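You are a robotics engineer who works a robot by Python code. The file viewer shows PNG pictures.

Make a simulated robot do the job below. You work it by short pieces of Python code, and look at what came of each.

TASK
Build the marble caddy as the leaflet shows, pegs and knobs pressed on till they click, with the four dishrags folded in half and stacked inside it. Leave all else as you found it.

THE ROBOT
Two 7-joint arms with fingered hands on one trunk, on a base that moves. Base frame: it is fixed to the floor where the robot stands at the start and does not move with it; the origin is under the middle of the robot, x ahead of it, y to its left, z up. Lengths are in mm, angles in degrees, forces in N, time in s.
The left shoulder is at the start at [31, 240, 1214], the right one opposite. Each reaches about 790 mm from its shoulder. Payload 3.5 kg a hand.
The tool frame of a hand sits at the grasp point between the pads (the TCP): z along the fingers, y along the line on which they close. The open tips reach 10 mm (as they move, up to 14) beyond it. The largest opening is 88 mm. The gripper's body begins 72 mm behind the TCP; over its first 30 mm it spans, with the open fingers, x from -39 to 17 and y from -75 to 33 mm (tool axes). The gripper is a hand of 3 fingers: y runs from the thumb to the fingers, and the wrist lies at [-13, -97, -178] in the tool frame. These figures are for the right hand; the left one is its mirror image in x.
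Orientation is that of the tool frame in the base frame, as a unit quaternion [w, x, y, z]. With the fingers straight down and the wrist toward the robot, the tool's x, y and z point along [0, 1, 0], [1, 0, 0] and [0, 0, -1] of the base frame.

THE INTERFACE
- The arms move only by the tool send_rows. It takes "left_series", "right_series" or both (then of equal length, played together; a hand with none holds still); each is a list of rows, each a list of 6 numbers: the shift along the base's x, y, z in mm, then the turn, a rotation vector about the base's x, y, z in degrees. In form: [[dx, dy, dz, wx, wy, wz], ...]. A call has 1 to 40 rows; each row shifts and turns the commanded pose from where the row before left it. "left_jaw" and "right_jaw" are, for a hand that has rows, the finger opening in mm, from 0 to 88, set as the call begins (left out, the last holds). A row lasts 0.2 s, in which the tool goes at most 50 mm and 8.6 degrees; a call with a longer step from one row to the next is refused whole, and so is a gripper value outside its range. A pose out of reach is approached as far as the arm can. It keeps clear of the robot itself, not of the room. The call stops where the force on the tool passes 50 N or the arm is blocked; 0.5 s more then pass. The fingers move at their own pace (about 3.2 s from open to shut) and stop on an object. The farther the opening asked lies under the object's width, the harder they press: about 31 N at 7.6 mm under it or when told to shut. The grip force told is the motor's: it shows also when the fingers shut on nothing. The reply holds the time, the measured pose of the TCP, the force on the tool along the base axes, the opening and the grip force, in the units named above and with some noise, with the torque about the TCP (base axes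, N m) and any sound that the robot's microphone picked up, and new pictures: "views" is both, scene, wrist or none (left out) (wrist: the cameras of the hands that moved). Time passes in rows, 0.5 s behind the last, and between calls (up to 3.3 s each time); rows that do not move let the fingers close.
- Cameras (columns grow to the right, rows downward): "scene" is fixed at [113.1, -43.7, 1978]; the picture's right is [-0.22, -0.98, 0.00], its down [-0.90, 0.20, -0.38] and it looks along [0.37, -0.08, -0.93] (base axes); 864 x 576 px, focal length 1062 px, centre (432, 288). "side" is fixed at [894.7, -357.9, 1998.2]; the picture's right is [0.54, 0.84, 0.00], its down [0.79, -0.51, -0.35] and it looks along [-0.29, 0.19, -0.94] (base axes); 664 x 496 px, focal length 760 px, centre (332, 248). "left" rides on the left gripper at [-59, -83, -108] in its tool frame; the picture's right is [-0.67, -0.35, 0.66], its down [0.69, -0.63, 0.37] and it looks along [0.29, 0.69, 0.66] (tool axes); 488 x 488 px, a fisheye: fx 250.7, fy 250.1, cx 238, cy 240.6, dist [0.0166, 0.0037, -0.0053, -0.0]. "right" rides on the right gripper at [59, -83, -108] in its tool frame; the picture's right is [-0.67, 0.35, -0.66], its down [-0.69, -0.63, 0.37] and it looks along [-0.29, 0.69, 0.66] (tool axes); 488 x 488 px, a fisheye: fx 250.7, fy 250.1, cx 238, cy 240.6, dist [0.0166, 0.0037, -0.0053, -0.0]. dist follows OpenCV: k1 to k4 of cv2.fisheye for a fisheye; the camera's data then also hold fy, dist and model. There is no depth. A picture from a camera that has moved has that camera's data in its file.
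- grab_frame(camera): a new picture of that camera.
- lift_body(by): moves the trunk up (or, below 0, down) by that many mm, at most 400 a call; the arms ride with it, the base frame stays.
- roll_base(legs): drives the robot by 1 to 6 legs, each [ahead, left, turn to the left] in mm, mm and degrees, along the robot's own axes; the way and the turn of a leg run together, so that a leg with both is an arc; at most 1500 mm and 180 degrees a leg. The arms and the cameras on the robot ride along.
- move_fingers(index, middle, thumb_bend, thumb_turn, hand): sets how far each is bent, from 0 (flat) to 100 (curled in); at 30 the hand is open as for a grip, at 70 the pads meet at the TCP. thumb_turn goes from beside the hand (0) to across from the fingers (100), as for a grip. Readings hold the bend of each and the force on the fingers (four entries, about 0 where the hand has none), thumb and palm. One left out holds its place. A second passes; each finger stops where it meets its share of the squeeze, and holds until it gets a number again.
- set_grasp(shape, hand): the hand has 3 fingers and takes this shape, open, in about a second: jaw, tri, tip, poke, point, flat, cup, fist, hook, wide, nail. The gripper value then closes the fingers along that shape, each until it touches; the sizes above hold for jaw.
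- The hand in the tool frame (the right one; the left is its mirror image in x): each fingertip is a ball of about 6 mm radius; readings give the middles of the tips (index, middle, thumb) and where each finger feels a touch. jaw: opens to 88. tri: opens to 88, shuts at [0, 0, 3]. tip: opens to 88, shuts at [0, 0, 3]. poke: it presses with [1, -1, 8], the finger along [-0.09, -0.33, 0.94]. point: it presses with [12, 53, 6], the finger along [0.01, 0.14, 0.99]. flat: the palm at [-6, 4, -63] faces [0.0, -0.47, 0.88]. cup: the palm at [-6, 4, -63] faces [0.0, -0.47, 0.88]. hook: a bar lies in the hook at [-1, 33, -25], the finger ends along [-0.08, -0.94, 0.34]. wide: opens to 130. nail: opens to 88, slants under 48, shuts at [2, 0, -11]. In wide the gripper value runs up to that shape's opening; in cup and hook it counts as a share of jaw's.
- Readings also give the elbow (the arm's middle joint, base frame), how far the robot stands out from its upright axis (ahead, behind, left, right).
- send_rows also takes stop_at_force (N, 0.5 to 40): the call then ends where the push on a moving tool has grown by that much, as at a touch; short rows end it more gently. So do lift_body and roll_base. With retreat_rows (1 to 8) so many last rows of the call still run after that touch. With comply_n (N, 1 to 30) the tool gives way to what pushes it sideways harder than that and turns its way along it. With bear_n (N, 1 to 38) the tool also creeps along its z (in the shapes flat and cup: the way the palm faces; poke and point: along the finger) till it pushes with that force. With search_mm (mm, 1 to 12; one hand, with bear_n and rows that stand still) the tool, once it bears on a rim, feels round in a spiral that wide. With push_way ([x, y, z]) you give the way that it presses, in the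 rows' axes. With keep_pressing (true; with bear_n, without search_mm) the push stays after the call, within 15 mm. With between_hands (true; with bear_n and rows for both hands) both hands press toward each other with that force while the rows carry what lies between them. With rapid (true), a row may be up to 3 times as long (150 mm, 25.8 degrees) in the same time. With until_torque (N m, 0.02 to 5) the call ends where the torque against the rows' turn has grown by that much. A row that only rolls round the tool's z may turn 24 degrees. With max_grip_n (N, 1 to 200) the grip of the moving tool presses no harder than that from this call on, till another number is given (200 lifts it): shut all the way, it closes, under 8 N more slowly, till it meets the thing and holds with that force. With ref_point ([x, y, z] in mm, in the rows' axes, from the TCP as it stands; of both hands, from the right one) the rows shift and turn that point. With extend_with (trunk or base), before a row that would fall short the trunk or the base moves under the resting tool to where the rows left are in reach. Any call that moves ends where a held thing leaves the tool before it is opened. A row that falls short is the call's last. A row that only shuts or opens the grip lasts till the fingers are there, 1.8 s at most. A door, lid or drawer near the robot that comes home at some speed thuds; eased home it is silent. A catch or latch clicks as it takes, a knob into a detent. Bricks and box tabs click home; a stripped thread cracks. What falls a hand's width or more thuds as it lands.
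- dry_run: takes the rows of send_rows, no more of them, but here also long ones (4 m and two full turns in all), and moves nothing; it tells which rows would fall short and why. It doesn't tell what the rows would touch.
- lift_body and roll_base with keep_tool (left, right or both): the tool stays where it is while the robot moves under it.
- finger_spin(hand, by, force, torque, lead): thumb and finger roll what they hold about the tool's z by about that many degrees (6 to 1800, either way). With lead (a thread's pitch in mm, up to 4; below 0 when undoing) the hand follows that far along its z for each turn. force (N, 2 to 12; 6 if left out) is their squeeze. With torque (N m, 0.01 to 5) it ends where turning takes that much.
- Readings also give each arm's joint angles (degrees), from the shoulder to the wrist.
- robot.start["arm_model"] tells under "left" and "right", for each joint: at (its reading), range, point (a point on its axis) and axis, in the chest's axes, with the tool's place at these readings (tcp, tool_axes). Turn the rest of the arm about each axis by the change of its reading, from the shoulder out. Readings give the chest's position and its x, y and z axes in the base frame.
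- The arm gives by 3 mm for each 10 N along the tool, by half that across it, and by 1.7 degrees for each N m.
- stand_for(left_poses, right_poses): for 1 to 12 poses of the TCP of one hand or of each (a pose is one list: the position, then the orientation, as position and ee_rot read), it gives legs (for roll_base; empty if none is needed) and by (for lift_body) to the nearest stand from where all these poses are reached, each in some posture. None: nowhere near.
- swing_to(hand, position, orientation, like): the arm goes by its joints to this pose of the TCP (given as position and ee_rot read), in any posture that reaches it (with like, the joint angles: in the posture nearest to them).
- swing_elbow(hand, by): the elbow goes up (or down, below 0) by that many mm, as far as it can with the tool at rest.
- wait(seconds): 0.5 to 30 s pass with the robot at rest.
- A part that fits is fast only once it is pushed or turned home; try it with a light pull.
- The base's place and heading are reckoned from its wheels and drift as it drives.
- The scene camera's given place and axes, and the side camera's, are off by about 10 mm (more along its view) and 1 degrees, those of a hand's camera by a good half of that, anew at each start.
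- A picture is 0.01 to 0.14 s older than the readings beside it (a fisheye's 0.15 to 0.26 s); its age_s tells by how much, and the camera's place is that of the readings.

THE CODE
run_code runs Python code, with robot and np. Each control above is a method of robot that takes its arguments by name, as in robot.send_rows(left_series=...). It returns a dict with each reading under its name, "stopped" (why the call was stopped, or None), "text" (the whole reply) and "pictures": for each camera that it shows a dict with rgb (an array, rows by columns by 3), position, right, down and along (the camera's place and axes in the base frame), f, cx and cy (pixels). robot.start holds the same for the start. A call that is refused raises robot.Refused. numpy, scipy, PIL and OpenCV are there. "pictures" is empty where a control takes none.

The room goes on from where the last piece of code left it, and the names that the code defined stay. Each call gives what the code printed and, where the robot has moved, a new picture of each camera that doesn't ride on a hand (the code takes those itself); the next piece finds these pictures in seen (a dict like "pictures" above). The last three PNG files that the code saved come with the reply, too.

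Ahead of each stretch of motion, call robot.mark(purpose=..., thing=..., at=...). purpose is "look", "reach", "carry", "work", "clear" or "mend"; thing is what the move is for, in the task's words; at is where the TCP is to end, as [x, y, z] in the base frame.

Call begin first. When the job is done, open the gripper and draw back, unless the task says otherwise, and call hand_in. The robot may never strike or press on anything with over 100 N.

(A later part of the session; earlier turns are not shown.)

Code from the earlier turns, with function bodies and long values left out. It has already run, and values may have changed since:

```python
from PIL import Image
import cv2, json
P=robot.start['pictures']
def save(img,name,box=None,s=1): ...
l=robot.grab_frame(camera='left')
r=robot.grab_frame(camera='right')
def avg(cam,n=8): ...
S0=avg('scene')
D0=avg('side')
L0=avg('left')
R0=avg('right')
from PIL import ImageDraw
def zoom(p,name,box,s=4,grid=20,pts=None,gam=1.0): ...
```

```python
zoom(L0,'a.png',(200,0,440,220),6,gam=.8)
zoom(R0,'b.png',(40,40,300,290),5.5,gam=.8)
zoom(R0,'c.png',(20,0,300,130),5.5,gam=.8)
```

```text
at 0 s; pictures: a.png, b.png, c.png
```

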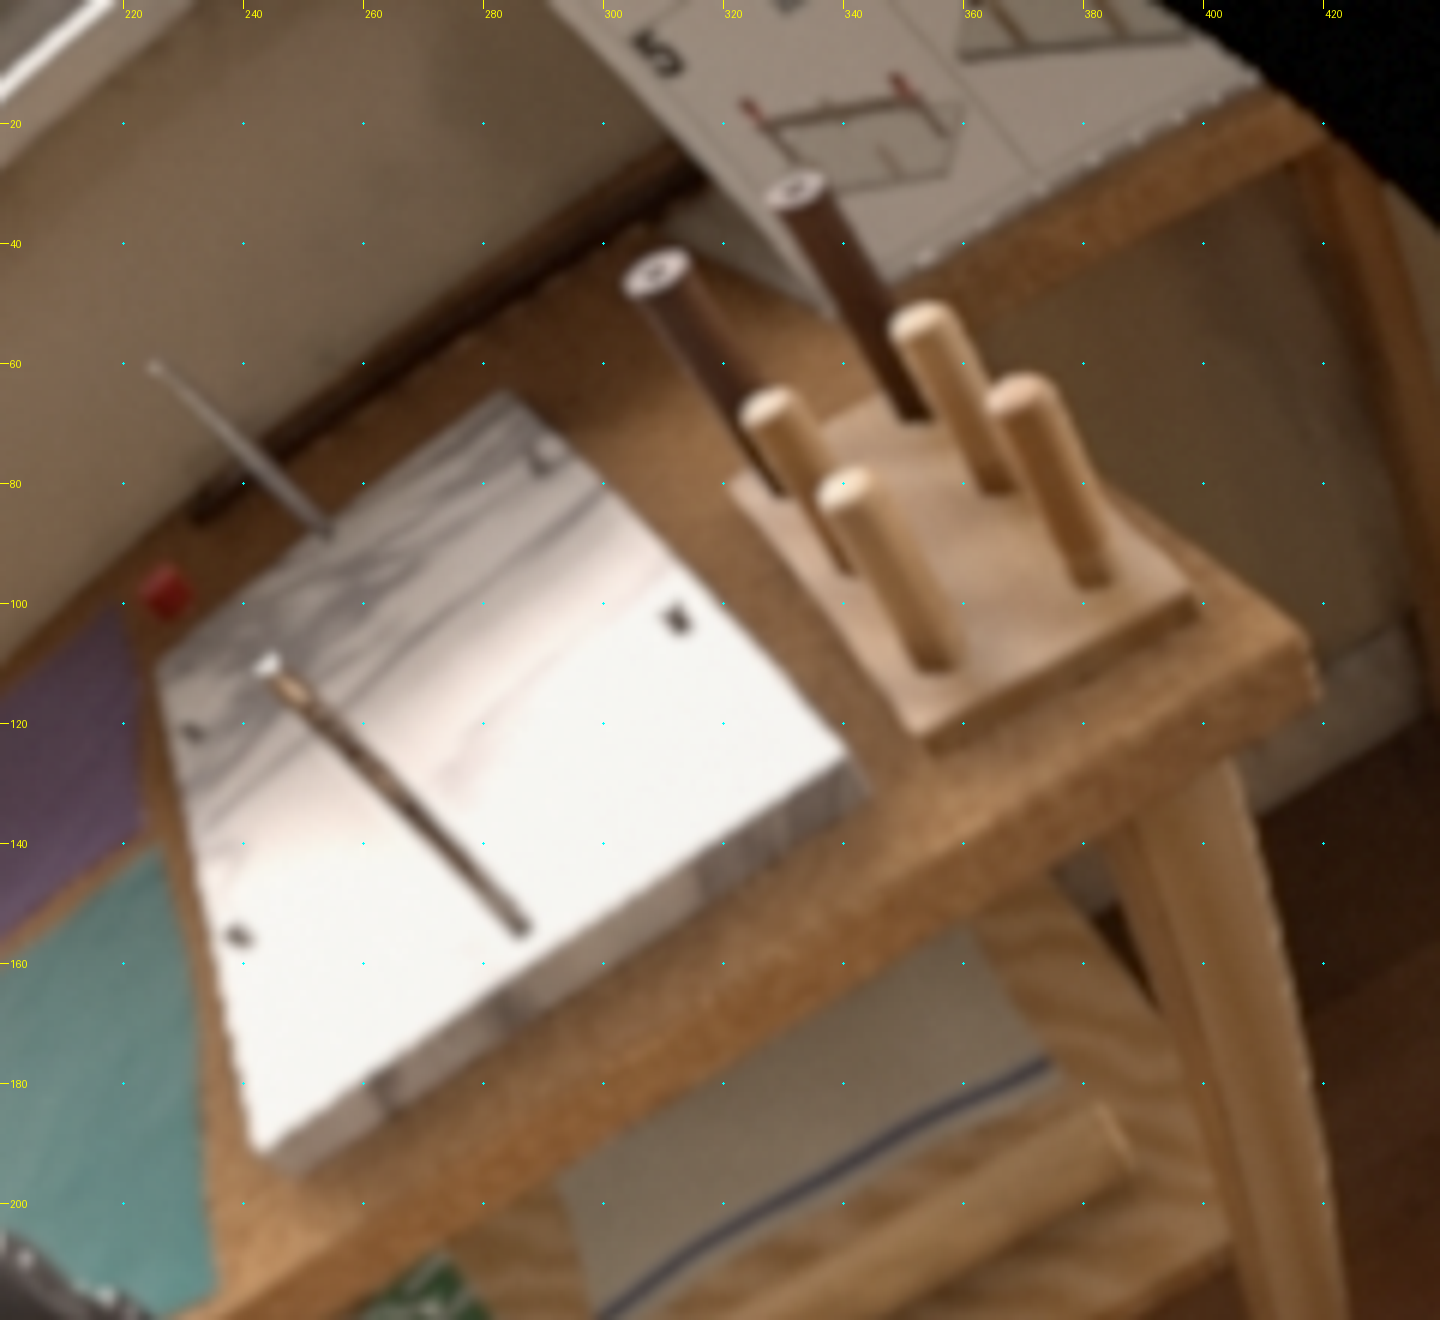

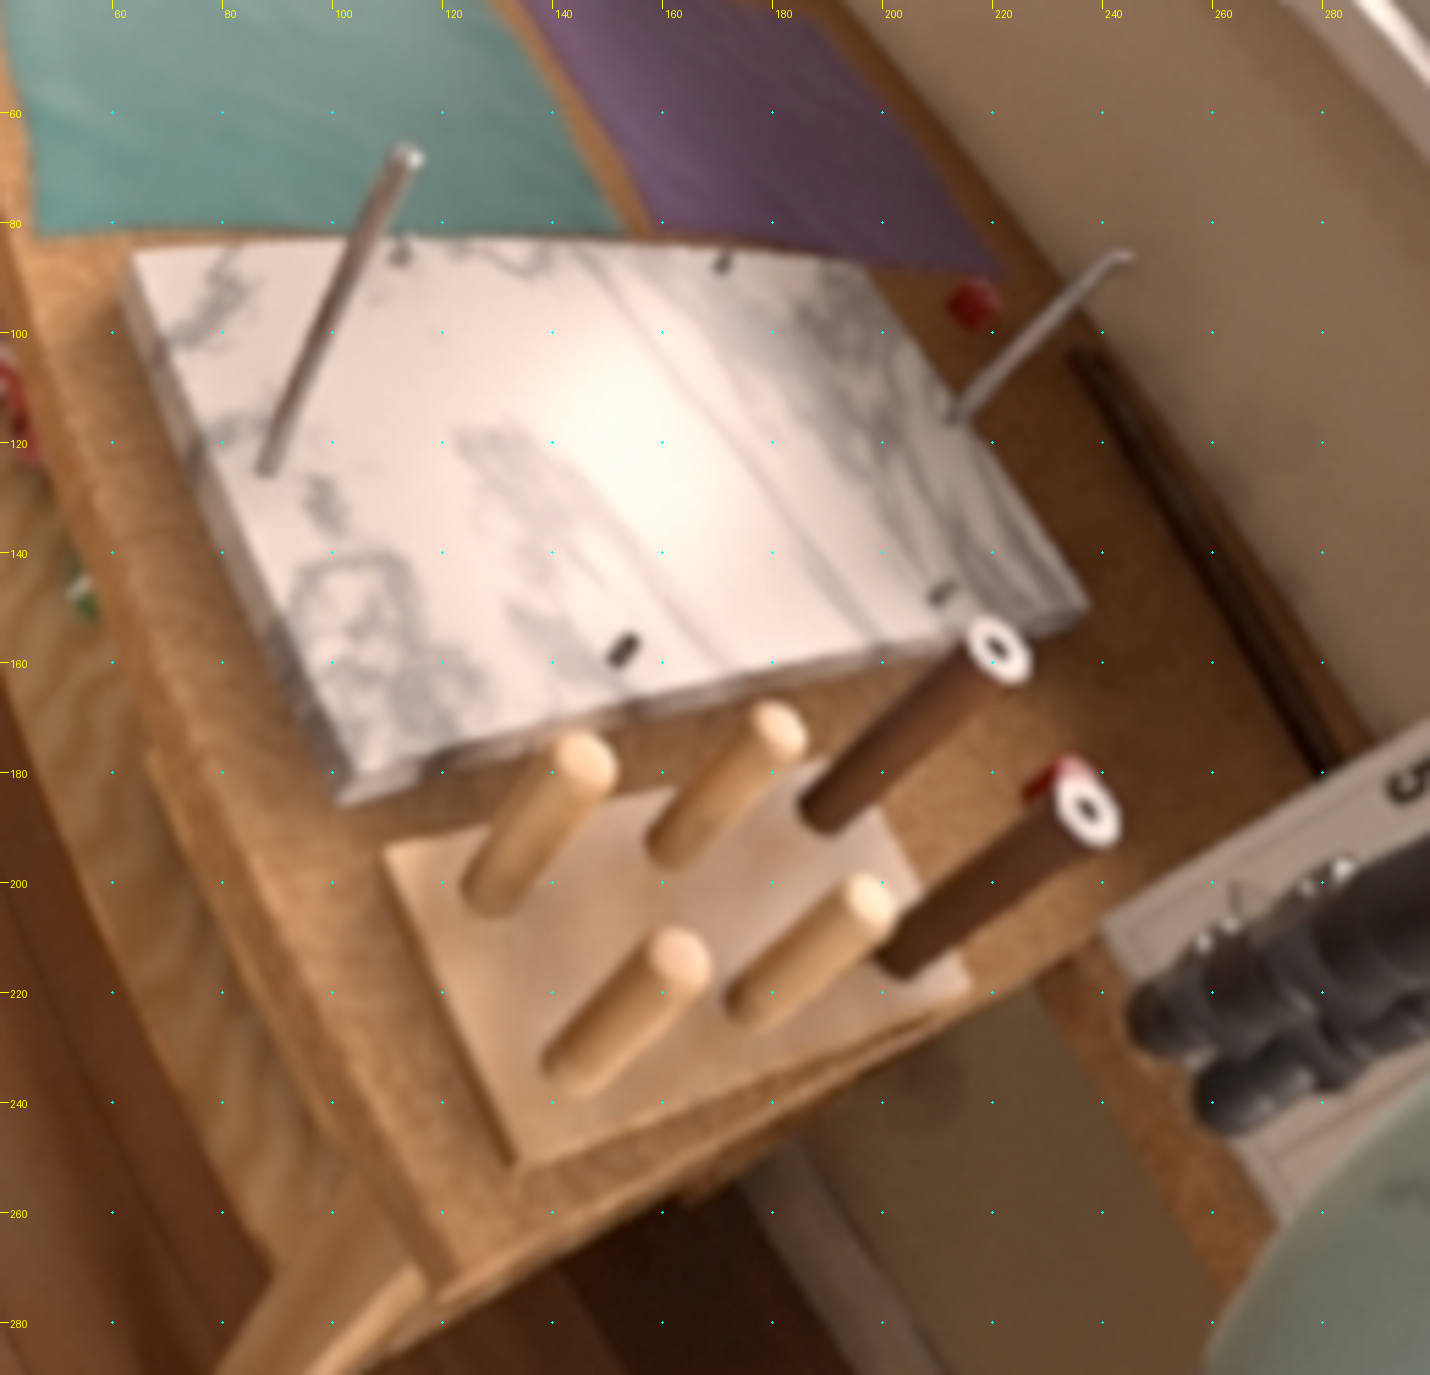

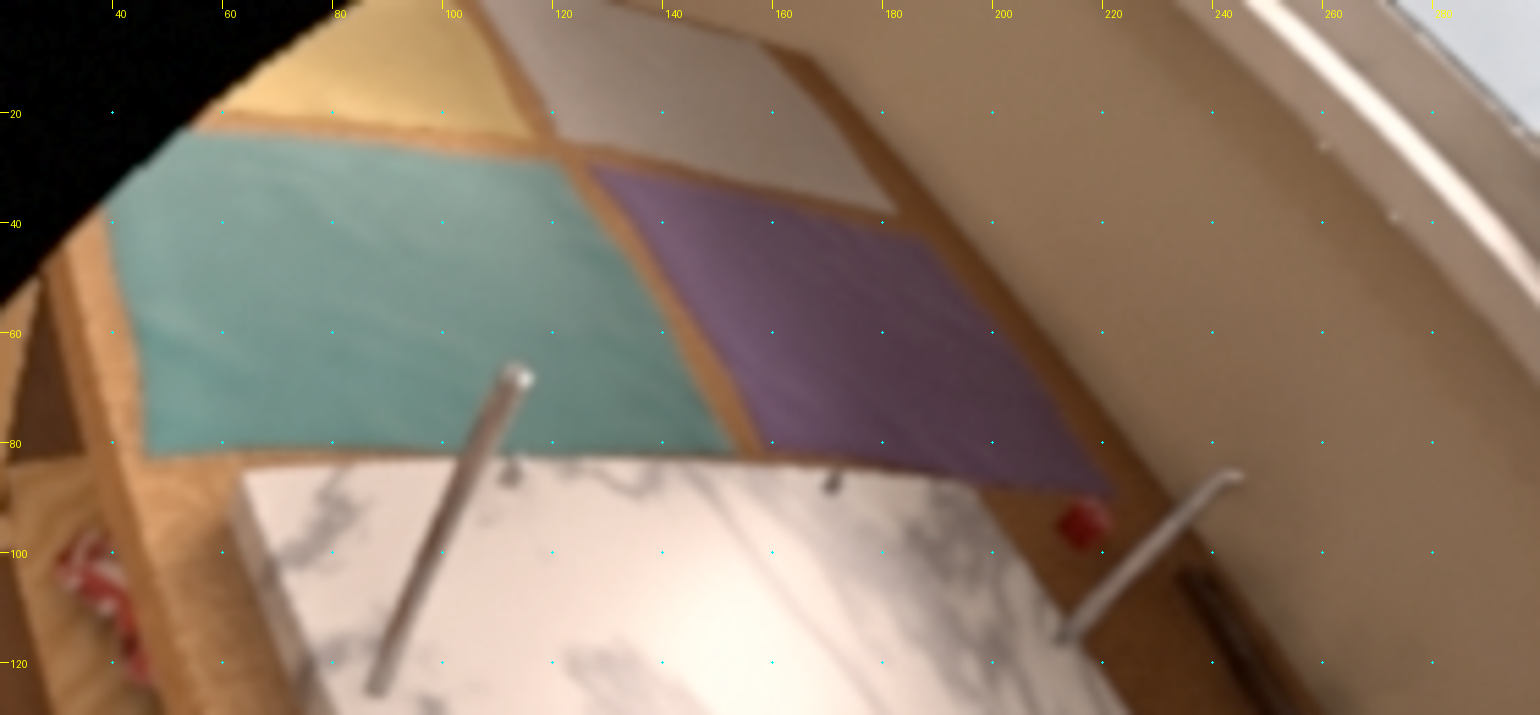

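```python
from scipy.spatial.transform import Rotation as Rot
from scipy.optimize import least_squares
def Z(box,s,d): return {k:(v[0]/s+box[0]-.5,v[1]/s+box[1]-.5) for k,v in d.items()}
obsS={**Z((120,180),5,dict(pNL=(76,768),pNR=(905,846),sNLb=(199,427),sNRb=(900,491),rNt=(413,587),rNb=(496,757),vL=(1159,193),vR=(1371,230),gML=(1116,463),gMR=(1327,501),gNL=(1063,691),gNR=(1277,730),tNL=(986,860),tNR=(1338,922),tFR=(1468,313))),
 **Z((140,0),5,dict(pFL=(225,500),pFR=(977,566),sFLb=(208,806),sFRb=(880,867),rFt=(531,337),rFb=(591,578),kL=(320,220),kR=(1211,837),cTFR=(61,875),cPNR=(49,813)))}
obsD=Z((320,180),4.5,dict(pNR=(349,273),pNL=(843,153),pFL=(1144,970),pFR=(620,1113),rNt=(653,135),rNb=(610,243),rFt=(944,953),rFb=(873,1004),vL=(350,584),vR=(206,609),gNL=(280,307),gNR=(144,329),gML=(309,455),gMR=(173,478),kR=(366,960),kL=(1213,1224),cTNR=(897,103),cTFR=(1098,688),cPNR=(1135,731),tNR=(82,335),tFR=(160,745),tFL=(390,705),sNRb=(454,483),sNLb=(889,373),sFLb=(1023,736),sFRb=(571,857)))
obsL=Z((200,0),6,dict(pNL=(255,1152),pNR=(848,750),pFR=(507,390),pFL=(155,665),rNt=(267,663),rNb=(520,930),rFt=(153,367),rFb=(327,530),vL=(657,272),vR=(796,189),gNL=(845,487),gNR=(1018,394),gML=(768,408),gMR=(921,321),tNL=(918,735),tNR=(1195,592),tFL=(730,485),sNRb=(682,629),sNLb=(245,942),sFLb=(198,737)))
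obsR=Z((40,40),5.5,dict(pNL=(131,256),pNR=(352,775),pFR=(1090,598),pFL=(862,262),rNt=(408,157),rNb=(266,470),rFt=(1120,257),rFb=(955,418),vL=(998,649),vR=(1088,809),gNL=(586,761),gNR=(681,957),gML=(780,728),gMR=(872,902),tNL=(385,852),tNR=(520,1165),tFR=(972,985),cTNR=(38,236),sNRb=(617,659),sNLb=(399,260),sFLb=(720,269),sFRb=(936,599)))
def camR(p): 
    R=np.stack([p['right'],p['down'],p['along']],1); u,s,vt=np.linalg.svd(R); return u@vt
def proj(p,X):
    X=np.atleast_2d(X); c=(X-p['position'])@camR(p)
    if p.get('model')=='fisheye':
        r=np.hypot(c[:,0],c[:,1]); th=np.arctan2(r,c[:,2]); k=p['dist']
        td=th*(1+k[0]*th**2+k[1]*th**4+k[2]*th**6+k[3]*th**8)
        return np.stack([p['f']*td*c[:,0]/r+p['cx'],p['fy']*td*c[:,1]/r+p['cy']],1)
    return np.stack([p['f']*c[:,0]/c[:,2]+p['cx']-.5,p['f']*c[:,1]/c[:,2]+p['cy']-.5],1)
def ray(p,uv):
    if p.get('model')=='fisheye':
        x=(uv[0]-p['cx'])/p['f']; y=(uv[1]-p['cy'])/p['fy']; td=np.hypot(x,y); th=td; k=p['dist']
        for i in range(20): th=td/(1+k[0]*th**2+k[1]*th**4+k[2]*th**6+k[3]*th**8)
        c=np.array([np.sin(th)*x/td,np.sin(th)*y/td,np.cos(th)])
    else: c=np.array([(uv[0]-p['cx']+.5)/p['f'],(uv[1]-p['cy']+.5)/p['f'],1]); c/=np.linalg.norm(c)
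    return camR(p)@c
def onz(p,uv,z):
    d=ray(p,uv); return p['position']+d*(z-p['position'][2])/d[2]
def tri(L):
    A=np.zeros((3,3)); b=np.zeros(3)
    for p,uv in L:
        d=ray(p,uv); M=np.eye(3)-np.outer(d,d); A+=M; b+=M@p['position']
    return np.linalg.solve(A,b)
def corr(p,x):
    # x: shift (camera axes, mm), turn (camera axes, deg)
    R=camR(p); q=dict(p); q['position']=p['position']+R@x[:3]; R2=R@Rot.from_rotvec(np.radians(x[3:6])).as_matrix()
    q['right'],q['down'],q['along']=R2.T; return q
cams=[S0,D0,L0,R0]; obs=[obsS,obsD,obsL,obsR]
names=sorted({k for o in obs for k in o if sum(k in oo for oo in obs)>1})
X0=np.array([tri([(c,o[n]) for c,o in zip(cams,obs) if n in o]) for n in names])
sig=np.array([[7,7,12,.7,.7,.7]]*2+[[3.5,3.5,5,.4,.4,.4]]*2)
def res(x):
    C=x[:24].reshape(4,6); X=x[24:].reshape(-1,3); r=[(C/sig).ravel()]
    for c,o,cc in zip(cams,obs,C):
        idx=[i for i,n in enumerate(names) if n in o]
        r.append(((proj(corr(c,cc),X[idx])-np.array([o[names[i]] for i in idx]))/.4).ravel())
    D=dict(zip(names,X))
    zs=np.array([D[k][2] for k in ['pNL','pNR','pFL','pFR','rNb','rFb','sNLb','sNRb','sFLb','sFRb']]); r.append((zs-zs.mean())/.3)
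    zs=np.array([D[k][2] for k in ['gNL','gNR','gML','gMR']]); r.append((zs-zs.mean())/.3)
    r.append((D['rNt']-D['rNb'])[:2]/.3); r.append((D['rFt']-D['rFb'])[:2]/.3)
    return np.concatenate(r)
s=least_squares(res,np.r_[np.zeros(24),X0.ravel()],loss='soft_l1')
np.set_printoptions(precision=2,suppress=True,linewidth=160)
CC=s.x[:24].reshape(4,6); print(CC, np.sqrt(np.mean(s.fun**2)))
W=dict(zip(names,s.x[24:].reshape(-1,3)))
cov=np.linalg.inv(s.jac.T@s.jac); sd=np.sqrt(np.diag(cov))[24:].reshape(-1,3)
for n,e in zip(names,sd): print(n,W[n],e)
```

```text
[[-6.08  2.33  7.21  0.46  0.75  0.01]
 [ 8.22 -0.03 -5.53  0.23  0.18  0.39]
 [-1.26 -0.45 -1.7  -0.11  0.25  0.05]
 [ 0.59  4.32  1.84 -0.13 -0.1  -0.37]] 0.6846204987238166
cPNR [870.34 156.85 732.69] [5.94 4.18 5.03]
cTFR [849.91 155.52 734.49] [5.79 4.11 5.  ]
cTNR [616.45 240.2  736.37] [4.41 3.99 4.95]
gML [626.5  -60.6  805.75] [4.17 3.41 4.18]
gMR [ 606.14 -107.89  805.74] [4.08 3.49 4.18]
gNL [572.29 -37.18 805.77] [3.89 3.27 4.17]
gNR [551.77 -84.46 805.74] [3.81 3.33 4.17]
kL [1024.82   58.14  754.58] [7.06 4.5  4.92]
kR [ 784.74 -140.1   753.88] [5.24 4.02 4.72]
pFL [941.93  95.42 754.  ] [6.42 4.26 4.61]
pFR [878.72 -95.63 753.98] [5.92 4.17 4.6 ]
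pNL [625.15 199.99 753.86] [4.33 3.69 4.61]
pNR [561.     7.36 754.  ] [3.89 3.24 4.59]
rFb [897.87   4.3  754.14] [5.96 4.04 4.61]
rFt [897.92   4.22 862.24] [5.95 4.03 4.06]
rNb [606.21 100.09 754.  ] [4.11 3.35 4.59]
rNt [606.28  99.73 863.65] [4.1  3.32 3.9 ]
sFLb [850.01 112.54 754.02] [5.73 3.99 4.61]
sFRb [794.73 -54.72 753.97] [5.3  3.83 4.6 ]
sNLb [709.06 159.11 754.07] [4.78 3.73 4.6 ]
sNRb [653.68  -8.04 754.  ] [4.36 3.42 4.59]
tFL [710.01 -76.57 744.3 ] [4.74 3.7  4.73]
tFR [ 675.5  -157.24  743.52] [4.57 3.83 4.69]
tNL [556.8  -10.96 744.55] [3.91 3.25 4.69]
tNR [522.53 -91.52 742.77] [3.78 3.37 4.67]
vL [680.2  -83.56 834.78] [4.46 3.56 4.05]
vR [ 659.91 -130.84  834.72] [4.35 3.64 4.03]
at 0 s; pictures: none, as the robot has not moved
```

```python
S0c,D0c,L0c,R0c=[corr(c,x) for c,x in zip(cams,CC)]
ZT=735.
a=onz(S0c,(0,359.5),ZT); b=onz(S0c,(398.7,386.7),ZT); c=onz(S0c,(420,180),ZT)
print(a,b,c, np.degrees(np.arctan2(*(a-b)[[1,0]])), np.degrees(np.arctan2(*(c-b)[[1,0]])))
a2=onz(D0c,(664,167),ZT); b2=onz(D0c,(325.5,245.5),ZT); print(a2,b2,np.degrees(np.arctan2(*(a2-b2)[[1,0]])))
def topmap(p,z,xr,yr,s=1.,ang=0,org=(0,0),grid=100,gam=.8):
    # picture up = +u axis (ang), picture left = +v
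    us=np.arange(xr[1],xr[0],-1/s); vs=np.arange(yr[1],yr[0],-1/s)
    U,V=np.meshgrid(us,vs,indexing='ij'); ca,sa=np.cos(np.radians(ang)),np.sin(np.radians(ang))
    X=np.stack([org[0]+U*ca-V*sa,org[1]+U*sa+V*ca,np.full(U.shape,z)],-1).reshape(-1,3)
    uv=proj(p,X).reshape(*U.shape,2).astype(np.float32)
    im=cv2.remap(p['rgb'],uv[...,0],uv[...,1],cv2.INTER_CUBIC)
    im=(255*(im/255.)**gam).astype(np.uint8)
    im=Image.fromarray(im); d=ImageDraw.Draw(im)
    if grid:
        for u in range(int(np.ceil(xr[0]/grid))*grid,int(xr[1]),grid):
            y=(xr[1]-u)*s; d.text((2,y-5),str(u),fill=(255,255,0))
            for v in range(int(np.ceil(yr[0]/grid))*grid,int(yr[1]),grid):
                x=(yr[1]-v)*s; d.ellipse([x-1.5,y-1.5,x+1.5,y+1.5],fill=(255,0,255))
        for v in range(int(np.ceil(yr[0]/grid))*grid,int(yr[1]),grid):
            d.text(((yr[1]-v)*s-8,2),str(v),fill=(255,255,0))
    return im
def cat(ims,name,vert=False):
    if vert:
        o=Image.new('RGB',(max(i.width for i in ims),sum(i.height for i in ims))); y=0
        for i in ims: o.paste(i,(0,y)); y+=i.height
    else:
        o=Image.new('RGB',(sum(i.width for i in ims),max(i.height for i in ims))); x=0
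        for i in ims: o.paste(i,(x,0)); x+=i.width
    o.save(name)
cat([topmap(p,ZT,(400,1400),(-400,900),.6) for p in (L0c,R0c)],'a.png')
cat([topmap(p,ZT,(400,1400),(-400,900),.6) for p in (S0c,D0c)],'b.png')
cat([topmap(p,0,(-600,1400),(-800,1600),.33,grid=200) for p in (L0c,D0c)],'c.png')
```

```text
[634.98 367.36 735.  ] [494.32 -99.28 735.  ] [ 765.09 -186.68  735.  ] 73.22489053565262 -17.888848273141296
[706.04 511.27 735.  ] [ 494.69 -100.12  735.  ] 70.93099007655906
at 0 s; pictures: a.png, b.png, c.png
```

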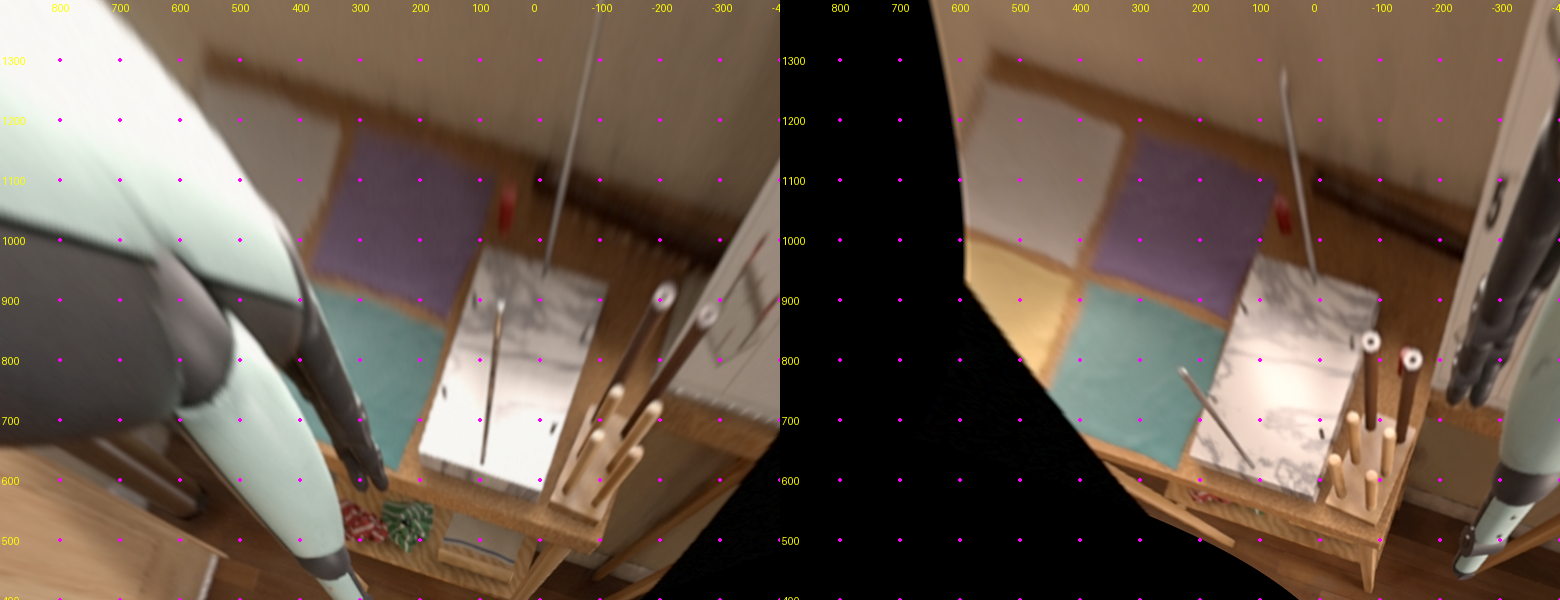

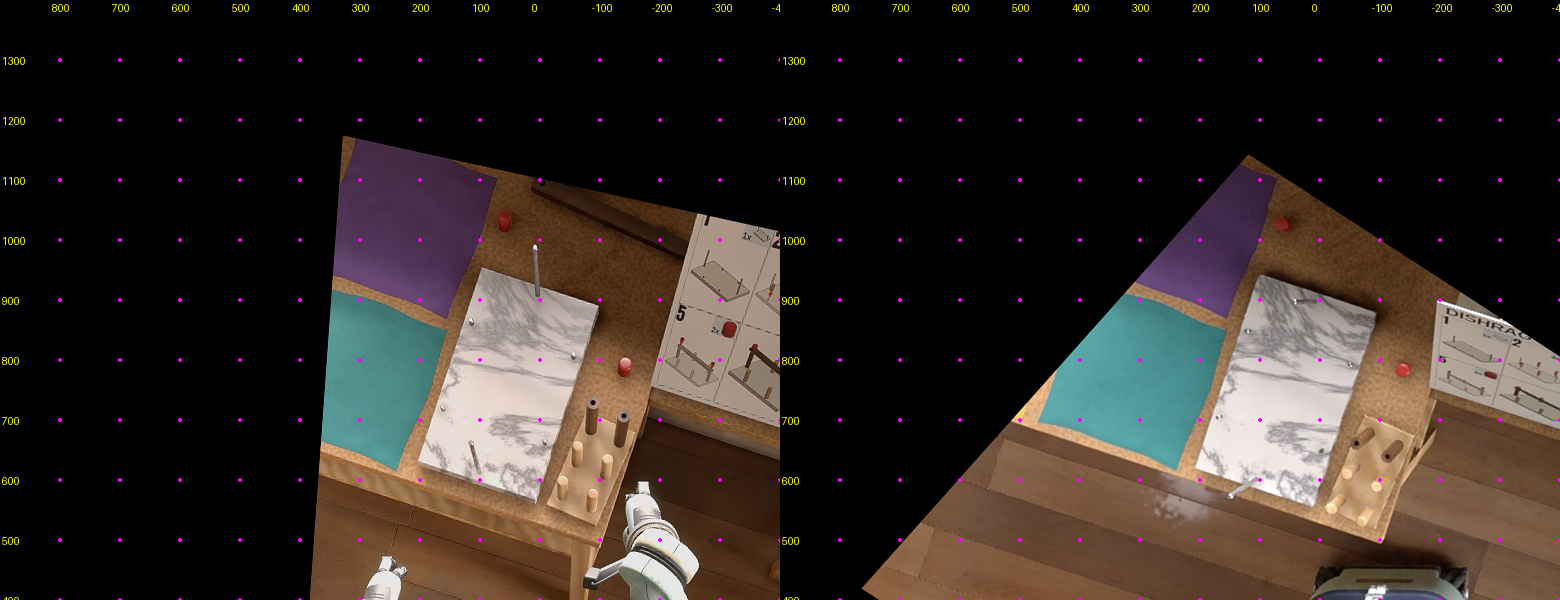

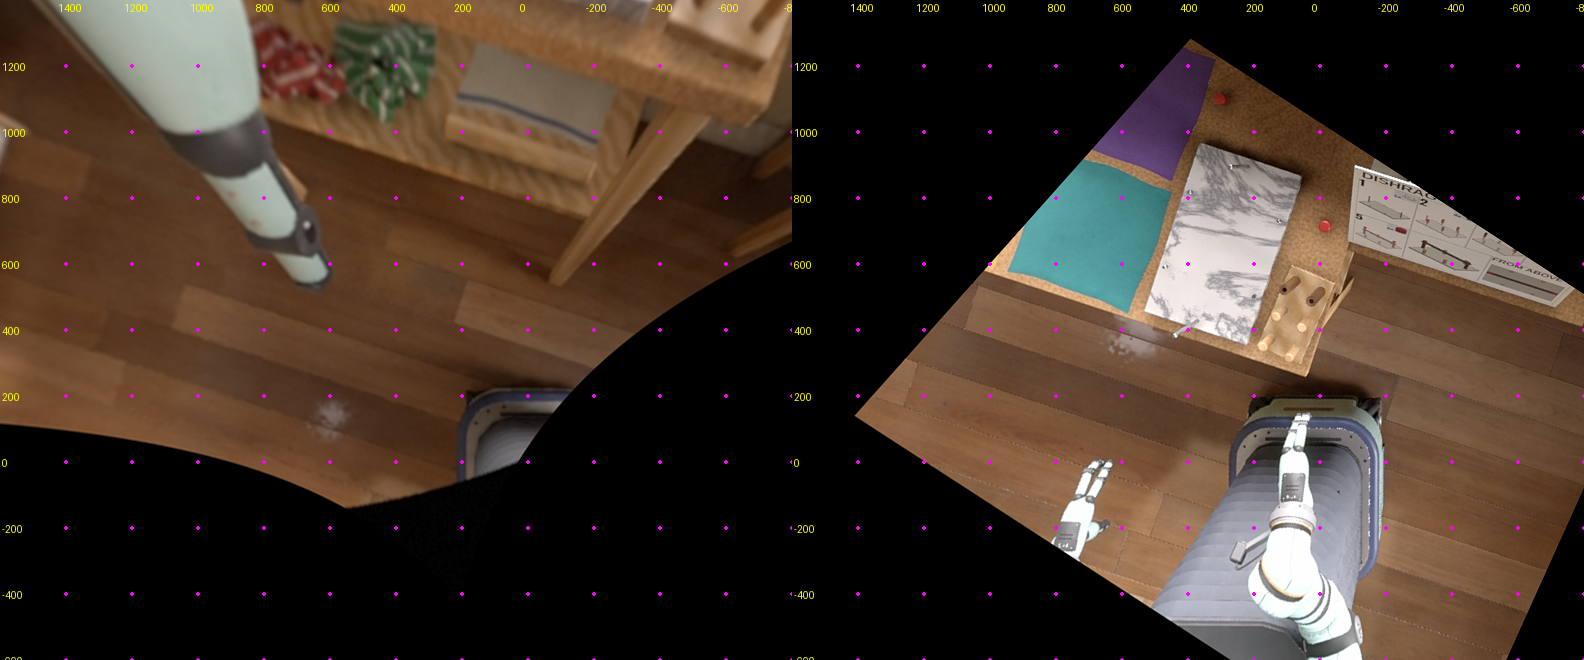

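```python
TA=-18.3; TO=np.array([494.5,-99.7,0])
RT=Rot.from_euler('z',TA,degrees=True).as_matrix()
def T2B(p): return TO+RT@np.array(p,float)
def B2T(p): return (np.array(p,float)-TO)@RT
for n in names: print(n,B2T(W[n]))
RDOWN=np.array([[0,1,0],[1,0,0],[0,0,-1.]]).T
def ori(yaw=0,tilt=0,roll=0):
    # yaw: direction of tool y (deg, base); tilt>0: fingers lean toward tool y (forward)
    return Rot.from_euler('z',yaw,degrees=True).as_matrix()@Rot.from_euler('x',roll,degrees=True).as_matrix()@Rot.from_euler('y',-tilt,degrees=True).as_matrix()@RDOWN
def quat(R): q=Rot.from_matrix(R).as_quat(); return [float(q[3]),float(q[0]),float(q[1]),float(q[2])]
def mat(q): return Rot.from_quat([q[1],q[2],q[3],q[0]]).as_matrix()
def pose(p,R): return [float(x) for x in p]+quat(R)
for x in (550,600,650,700,750,800,850,900,1000):
    r=robot.stand_for(right_poses=[pose([x,-200,745],ori(0))]); print(x,r['text'])
for x in (600,700,800,900):
    r=robot.dry_run(right_series=[[x-446.3,-200+137.3,745-939.1,0,0,0]]); print(x,r['text'])
lb=tri([(S0c,(419,185.5)),(D0c,(370,394)),(R0c,(240,208))]); lt=tri([(D0c,(412.5,474)),(R0c,(362,137))]); print('leaflet',B2T(lb),B2T(lt))
```

```text
cPNR [276.28 361.59 732.69]
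cTFR [257.3  353.91 734.49]
cTNR [  9.06 361.01 736.37]
gML [113.05  78.57 805.75]
gMR [108.57  27.28 805.74]
gNL [ 54.22  83.78 805.77]
gNR [ 49.58  32.45 805.74]
kL [453.94 316.37 754.58]
kR [288.25  52.78 753.88]
pFL [363.53 325.74 754.  ]
pFR [363.51 124.51 753.98]
pNL [ 29.94 325.56 753.86]
pNR [ 29.52 122.53 754.  ]
rFb [350.32 225.39 754.14]
rFt [350.38 225.34 862.24]
rNb [ 43.33 224.76 754.  ]
rNt [ 43.5  224.44 863.65]
sFLb [270.89 313.14 754.02]
sFRb [270.93 136.97 753.97]
sNLb [122.45 313.09 754.07]
sNRb [122.35 137.   754.  ]
tFL [197.35  89.63 744.3 ]
tFR [189.92   2.2  743.52]
tNL [ 31.29 103.82 744.55]
tNR [ 24.05  16.57 742.77]
vL [171.24  73.63 834.78]
vR [166.82  22.38 834.72]
550 legs: []
by: -100.0
600 legs: []
by: -100.0
650 legs: []
by: -200.0
700 legs: [[75.0, 0.0, 0.0]]
by: -200.0
750 legs: [[75.0, 0.0, 0.0]]
by: -200.0
800 legs: [[150.0, 0.0, 0.0]]
by: -200.0
850 legs: [[225.0, 0.0, 0.0]]
by: -200.0
900 legs: [[225.0, 0.0, 0.0]]
by: -200.0
1000 legs: [[375.0, 225.0, 0.0]]
by: -200.0
600 every row is in reach
right fingertips at the last pose, as now bent (base frame): [[648.0, -195.0, 744.0], [649.0, -209.0, 743.0], [549.0, -200.0, 745.0]]
700 right hand would fall short: row 1 (row 1: the arm is stretched; short by 40.0 mm and 0.0 degrees; the last pose is in reach with the trunk moved by -150.0 mm; with extend_with the robot looks for a place from which the rows are in reach)
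right fingertips at the last pose, as now bent (base frame): [[748.0, -195.0, 744.0], [749.0, -209.0, 743.0], [649.0, -200.0, 745.0]]
800 right hand would fall short: row 1 (row 1: the arm is stretched; short by 131.0 mm and 0.0 degrees; the last pose is in reach with the trunk moved by -250.0 mm; with extend_with the robot looks for a place from which the rows are in reach)
right fingertips at the last pose, as now bent (base frame): [[848.0, -195.0, 744.0], [849.0, -209.0, 743.0], [749.0, -200.0, 745.0]]
900 right hand would fall short: row 1 (row 1: the arm is stretched; short by 223.0 mm and 0.0 degrees; no clear posture reaches the last pose from here; it does with the base 200.0 mm ahead and 0.0 to the left and the trunk moved by -150.0; with extend_with the robot looks for a place from which the rows are in reach)
right fingertips at the last pose, as now bent (base frame): [[948.0, -195.0, 744.0], [949.0, -209.0, 743.0], [849.0, -200.0, 745.0]]
leaflet [274.8    2.89 736.66] [425.06   2.6  993.55]
at 0 s; pictures: scene, side
```

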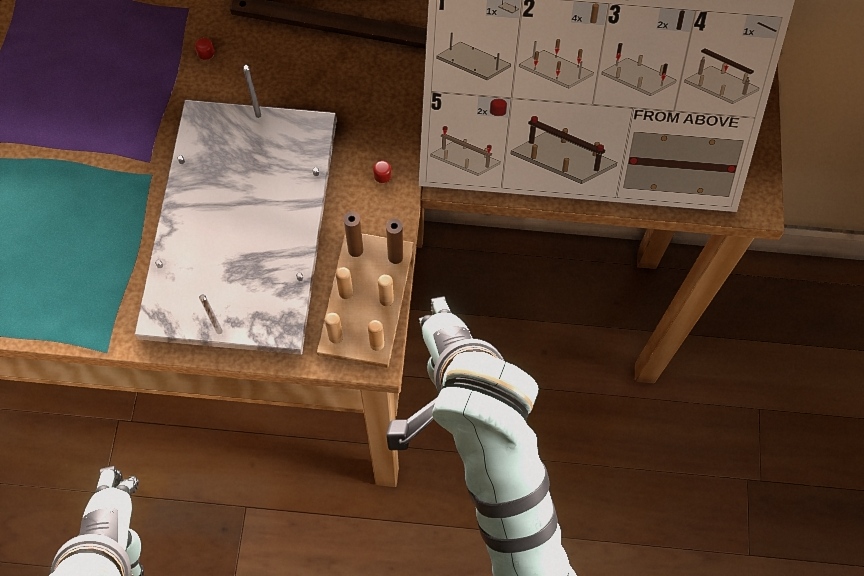

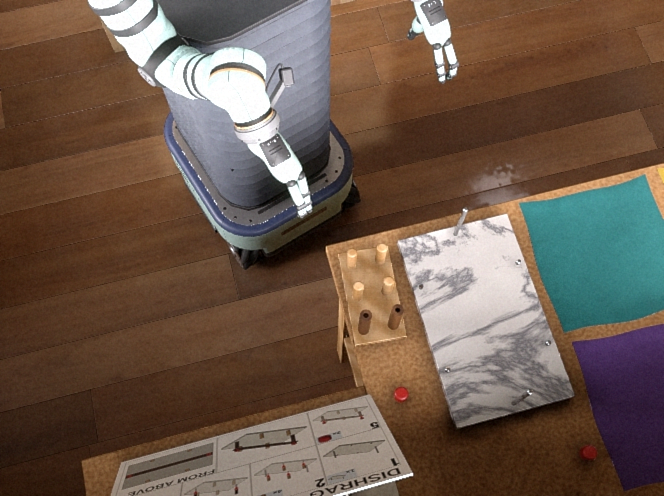

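```python
AM=robot.start['arm_model']
def rotm(a,t):
    K=np.array([[0,-a[2],a[1]],[a[2],0,-a[0]],[-a[1],a[0],0]]); return np.eye(3)+np.sin(t)*K+(1-np.cos(t))*K@K
_AM={h:dict(at=np.array(m['at']),pt=np.array(m['point']),ax=np.array(m['axis'])/np.linalg.norm(m['axis'],axis=1)[:,None],tcp=np.array(m['tcp']),R=np.array(m['tool_axes']).T,rng=np.array(m['range'])) for h,m in AM.items()}
def fk(h,q,chest):
    m=_AM[h]; R=chest[1].copy(); t=chest[0].copy(); pts=[]; axs=[]
    for i in range(7):
        pts.append(R@m['pt'][i]+t); axs.append(R@m['ax'][i])
        Ri=rotm(m['ax'][i],np.radians(q[i]-m['at'][i])); t=t+R@(m['pt'][i]-Ri@m['pt'][i]); R=R@Ri
    return R@m['tcp']+t,R@m['R'],np.array(pts),np.array(axs)
def chest_of(r): return np.array(r['chest position']),np.array(r['chest axes']).T
st=robot.start
for h in ('left','right'):
    p,R,pts,ax=fk(h,st[h+'_joint angles'],chest_of(st)); print(p,st[h+'_position'],pts[[1,3,5]])
def ik(h,p,R,chest,q0,n=60,margin=4):
    q=np.array(q0,float); rng=_AM[h]['rng']
    for it in range(n):
        pp,RR,pts,ax=fk(h,q,chest)
        e=np.r_[p-pp,200*Rot.from_matrix(R@RR.T).as_rotvec()]
        if np.linalg.norm(e)<.3: break
        J=np.vstack([np.cross(ax,pp-pts).T,200*ax.T])
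        w=np.ones(7)
        for k in range(3):
            Jw=J*w; dq=np.degrees(w*(Jw.T@np.linalg.solve(Jw@Jw.T+100*np.eye(6),e)))
            bad=((q<=rng[:,0]+margin+1e-6)&(dq<0))|((q>=rng[:,1]-margin-1e-6)&(dq>0))
            if not bad.any(): break
            w[bad]=0
        dq*=min(1,15/np.abs(dq).max())
        q=np.clip(q+dq,rng[:,0]+margin,rng[:,1]-margin)
    return q,np.linalg.norm(e),pts
print(B2T([0,0,0]))
# stand candidates expressed as if robot at origin facing table: rel = table - stand
def rel(pT,stand): 
    a=np.radians(stand[2]); d=np.array(pT,float)-[stand[0],stand[1],0]; return np.array([np.cos(a)*d[0]+np.sin(a)*d[1],-np.sin(a)*d[0]+np.cos(a)*d[1],d[2]])
for stand in [(-290,300,0),(-290,380,0)]:
    poses=[pose(rel(p,stand),ori(0)) for p in [(50,32,790),(54,84,870),(171,74,820),(122,137,800),(271,313,800),(122,313,860),(43,225,960),(350,225,960),(350,225,830)]]
    print(stand,robot.stand_for(right_poses=poses)['text'])
stand=(-270,380,0)
for nm,l,r in [('teal A',(240,480,742),(26,480,742)),('purple A',(507,480,742),(293,480,742)),('caddy hi',(304,290,950),(90,290,950)),('caddy lo',(304,170,765),(90,170,765))]:
    print(nm,robot.stand_for(left_poses=[pose(rel(l,stand),ori(-90))],right_poses=[pose(rel(r,stand),ori(90))])['text'])
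    print(nm,'swapped',robot.stand_for(left_poses=[pose(rel(r,stand),ori(-90))],right_poses=[pose(rel(l,stand),ori(90))])['text'])
    print(nm,'both right',robot.stand_for(left_poses=[pose(rel(l,stand),ori(-90))],right_poses=[pose(rel(r,stand),ori(-90))])['text'])
```

```text
[352.03 198.32 906.74] [353.5, 198.8, 905.2] [[  31.08  240.4  1213.75]
 [  28.13  245.79  911.33]
 [ 254.83  211.14 1084.39]]
[ 444.99 -137.32  940.83] [446.3, -137.3, 939.1] [[  38.24 -240.1  1214.27]
 [ 133.63 -188.94  931.72]
 [ 348.19 -149.74 1118.79]]
[-500.8   -60.61    0.  ]
(-290, 300, 0) legs: [[75.0, 375.0, 0.0]]
by: -100.0
(-290, 380, 0) legs: [[75.0, 300.0, 0.0]]
by: -100.0
teal A legs: []
by: -200.0
teal A swapped legs: [[75.0, 75.0, 0.0]]
by: -100.0
teal A both right legs: [[0.0, 75.0, 0.0]]
by: -200.0
purple A legs: [[225.0, 0.0, 0.0]]
by: -200.0
purple A swapped legs: [[225.0, 150.0, 0.0]]
by: -200.0
purple A both right legs: [[225.0, 75.0, 0.0]]
by: -200.0
caddy hi legs: [[150.0, -75.0, 0.0]]
by: 0.0
caddy hi swapped legs: [[75.0, -75.0, 0.0]]
by: -100.0
caddy hi both right legs: [[150.0, -75.0, 0.0]]
by: 0.0
caddy lo legs: [[150.0, -150.0, 0.0]]
by: -100.0
caddy lo swapped legs: [[75.0, -75.0, 0.0]]
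by: -100.0
caddy lo both right legs: [[150.0, -150.0, 0.0]]
by: -100.0
at 0 s; pictures: scene, side
```

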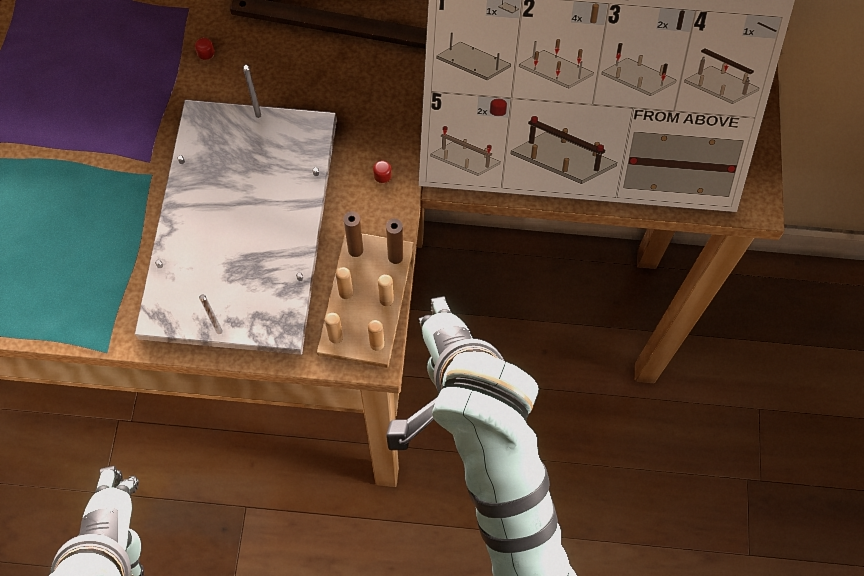

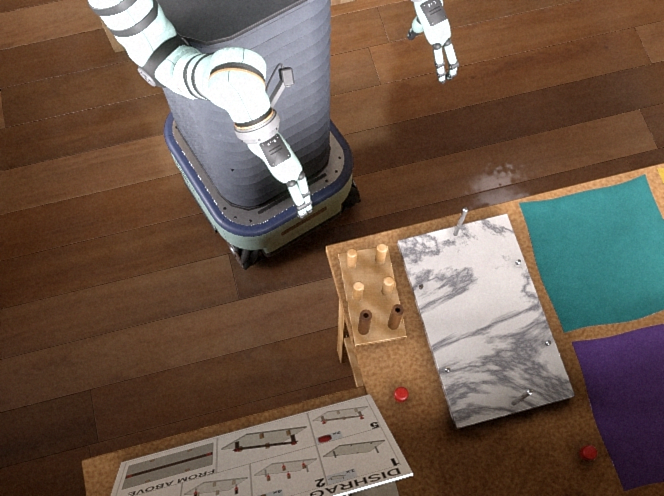

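```python
import re
for z in (745,900,1000):
    out=[]
    for x in range(640,940,15):
        t=robot.dry_run(right_series=[[x-446.3,-227+137.3,z-939.1,0,0,0]])['text']
        m=re.search(r'trunk moved by (-?[\d.]+) mm',t)
        out.append((x,'ok' if 'every row' in t else (m.group(1) if m else None)))
    print(z,out)
```

```text
745 [(640, 'ok'), (655, 'ok'), (670, '-100.0'), (685, '-100.0'), (700, '-150.0'), (715, '-150.0'), (730, '-150.0'), (745, '-200.0'), (760, '-200.0'), (775, '-200.0'), (790, '-250.0'), (805, '-250.0'), (820, '-200.0'), (835, '-250.0'), (850, '-250.0'), (865, None), (880, None), (895, None), (910, None), (925, None)]
900 [(640, 'ok'), (655, 'ok'), (670, 'ok'), (685, 'ok'), (700, 'ok'), (715, 'ok'), (730, '-100.0'), (745, '-150.0'), (760, '-200.0'), (775, '-200.0'), (790, '-250.0'), (805, '-200.0'), (820, '-200.0'), (835, '-250.0'), (850, None), (865, None), (880, None), (895, None), (910, None), (925, None)]
1000 [(640, 'ok'), (655, 'ok'), (670, 'ok'), (685, 'ok'), (700, 'ok'), (715, 'ok'), (730, 'ok'), (745, '-150.0'), (760, '-100.0'), (775, '-150.0'), (790, '-200.0'), (805, None), (820, None), (835, None), (850, None), (865, None), (880, None), (895, None), (910, None), (925, None)]
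at 0 s; pictures: scene, side
```

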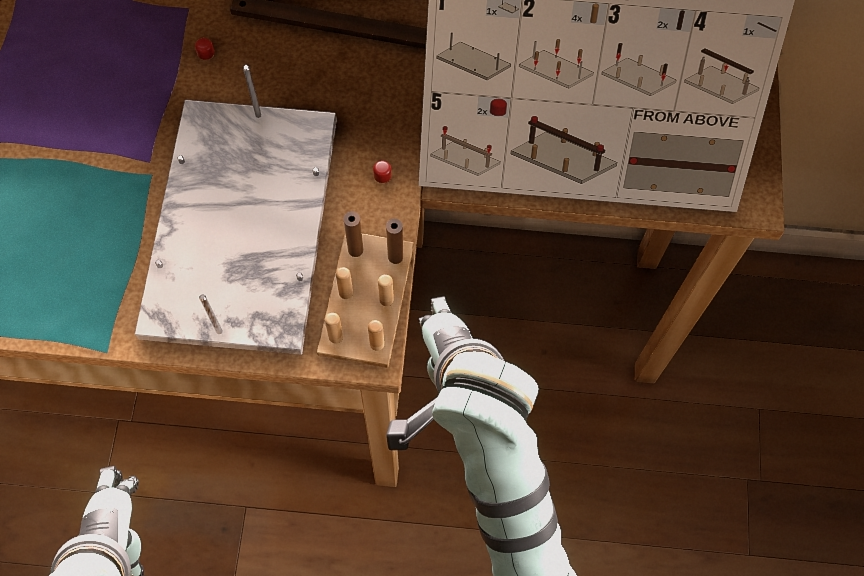

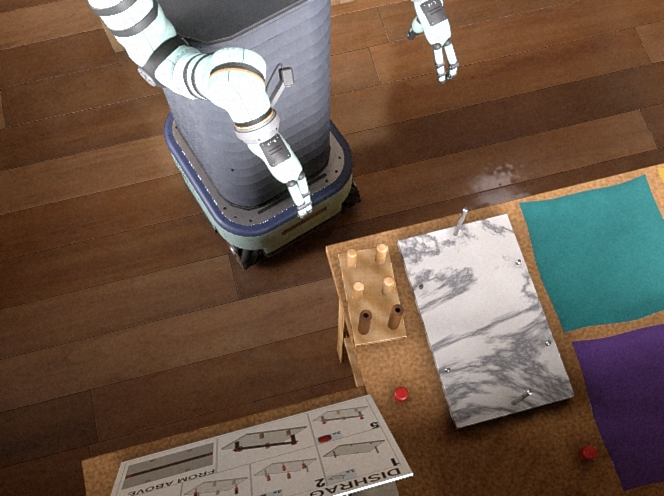

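```python
ST=dict(robot.start)
LOG=[]
def upd(r,show=True):
    for k,v in r.items():
        if k not in('pictures','text'): ST[k]=v
    LOG.append(r['text'])
    if show: brief(r)
    return r
KNOWN=['time','left_','right_','trunk travel','robot x','stands out','chest ']
def brief(r,hands=('left','right')):
    ex=[l for l in r['text'].split('\n') if not any(l.startswith(k) for k in KNOWN)]
    print('t',r.get('time'),'stopped:',r['stopped'],ex)
    for h in hands:
        if h+'_position' in r:
            print(' ',h,'pos',r[h+'_position'],'T',B2T(r[h+'_position']).round(1),'F',r[h+'_contact_force'],'M',r[h+'_moment'],'gap',r[h+'_finger_gap'],'grip',r[h+'_gripper_force'])
def base_T():
    x,y,hd=ST['robot x, y, heading']; p=B2T([x,y,0]); return p[0],p[1],hd-TA
def leg_to(u,v,hd):
    x,y,h0=ST['robot x, y, heading']; tgt=T2B([u,v,0])[:2]; th=np.radians(hd+TA-h0); a=np.radians(h0)
    d=np.array([[np.cos(a),np.sin(a)],[-np.sin(a),np.cos(a)]])@(tgt-[x,y])
    if abs(th)>1e-4:
        V=np.array([[np.sin(th),-(1-np.cos(th))],[1-np.cos(th),np.sin(th)]])/th; d=np.linalg.solve(V,d)
    return [float(d[0]),float(d[1]),float(np.degrees(th))]
leg=leg_to(-290,280,0); print(leg)
robot.mark(purpose='reach',thing='pegs',at=T2B([156,143,939]).tolist())
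r=upd(robot.roll_base(legs=[leg])); print(r['text']); print(base_T())
print({a:b for a,b in r['pictures']['scene'].items() if a!='rgb'})
```

```text
[263.16542705227306, 304.46226311845265, -18.400000000000002]
t 3.5 stopped: None []
  left pos [704.7, 330.4, 905.0] T [ 64.5 474.3 905. ] F [-0.4, 1.2, -1.7] M [-0.21, -0.13, -0.01] gap 87.7 grip 0.1
  right pos [683.9, -17.9, 939.0] T [154.1 137.1 939. ] F [0.7, -0.2, -0.7] M [-0.02, 0.11, -0.02] gap 87.7 grip 0.0
time: 3.5
left_position: [704.7, 330.4, 905.0]
left_ee_rot: [0.0, 0.813, 0.582, -0.001]
left_contact_force: [-0.4, 1.2, -1.7]
left_moment: [-0.21, -0.13, -0.01]
left_finger_gap: 87.7
left_gripper_force: 0.1
left_shape: jaw
left_bend: [30.0, 30.0, 30.0, 97.0]
left_finger forces: [0.0, 0.1, 0.0, 0.0, 0.0, 0.1]
left_fingertips: [[-5.0, 49.3, 2.5], [9.2, 49.7, 3.1], [-0.2, -49.9, 0.5]]
left_joint angles: [-1.8, 1.8, -8.3, 139.0, 36.0, -118.4, 46.6]
left_elbow: [412.0, 479.0, 911.0]
right_position: [683.9, -17.9, 939.0]
right_ee_rot: [-0.001, 0.814, 0.581, -0.002]
right_contact_force: [0.7, -0.2, -0.7]
right_moment: [-0.02, 0.11, -0.02]
right_finger_gap: 87.7
right_gripper_force: 0.0
right_shape: jaw
right_bend: [30.0, 30.0, 30.0, 97.0]
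right_finger forces: [0.0, 0.0, 0.1, 0.1, 0.1, 0.1]
right_fingertips: [[4.7, 48.9, 2.2], [-9.0, 50.6, 2.5], [0.3, -49.7, 1.2]]
right_joint angles: [19.3, -5.5, -8.6, 121.8, 32.1, -124.8, 52.4]
right_elbow: [370.0, 23.0, 931.0]
trunk travel left (down, up): [-291.0, 164.0]
robot x, y, heading: [304.9, 254.1, -19.2]
stands out: [510.0, 260.0, 300.0, 300.0]
chest position: [300.2, 258.9, 1215.4]
chest axes: [[0.9437, -0.3224, -0.0744], [0.3232, 0.9463, -0.0009], [0.0707, -0.0232, 0.9972]]
(np.float64(-291.10160148217284), np.float64(276.3737643382856), -0.8999999999999986)
{'position': array([ 113.1,  -43.7, 1978. ]), 'right': array([-0.22, -0.98,  0.  ]), 'down': array([-0.9 ,  0.2 , -0.38]), 'along': array([ 0.37, -0.08, -0.93]), 'f': 1062.2, 'cx': 432.0, 'cy': 288.0, 'age_s': 0.024}
at 4 s; pictures: scene, side
```

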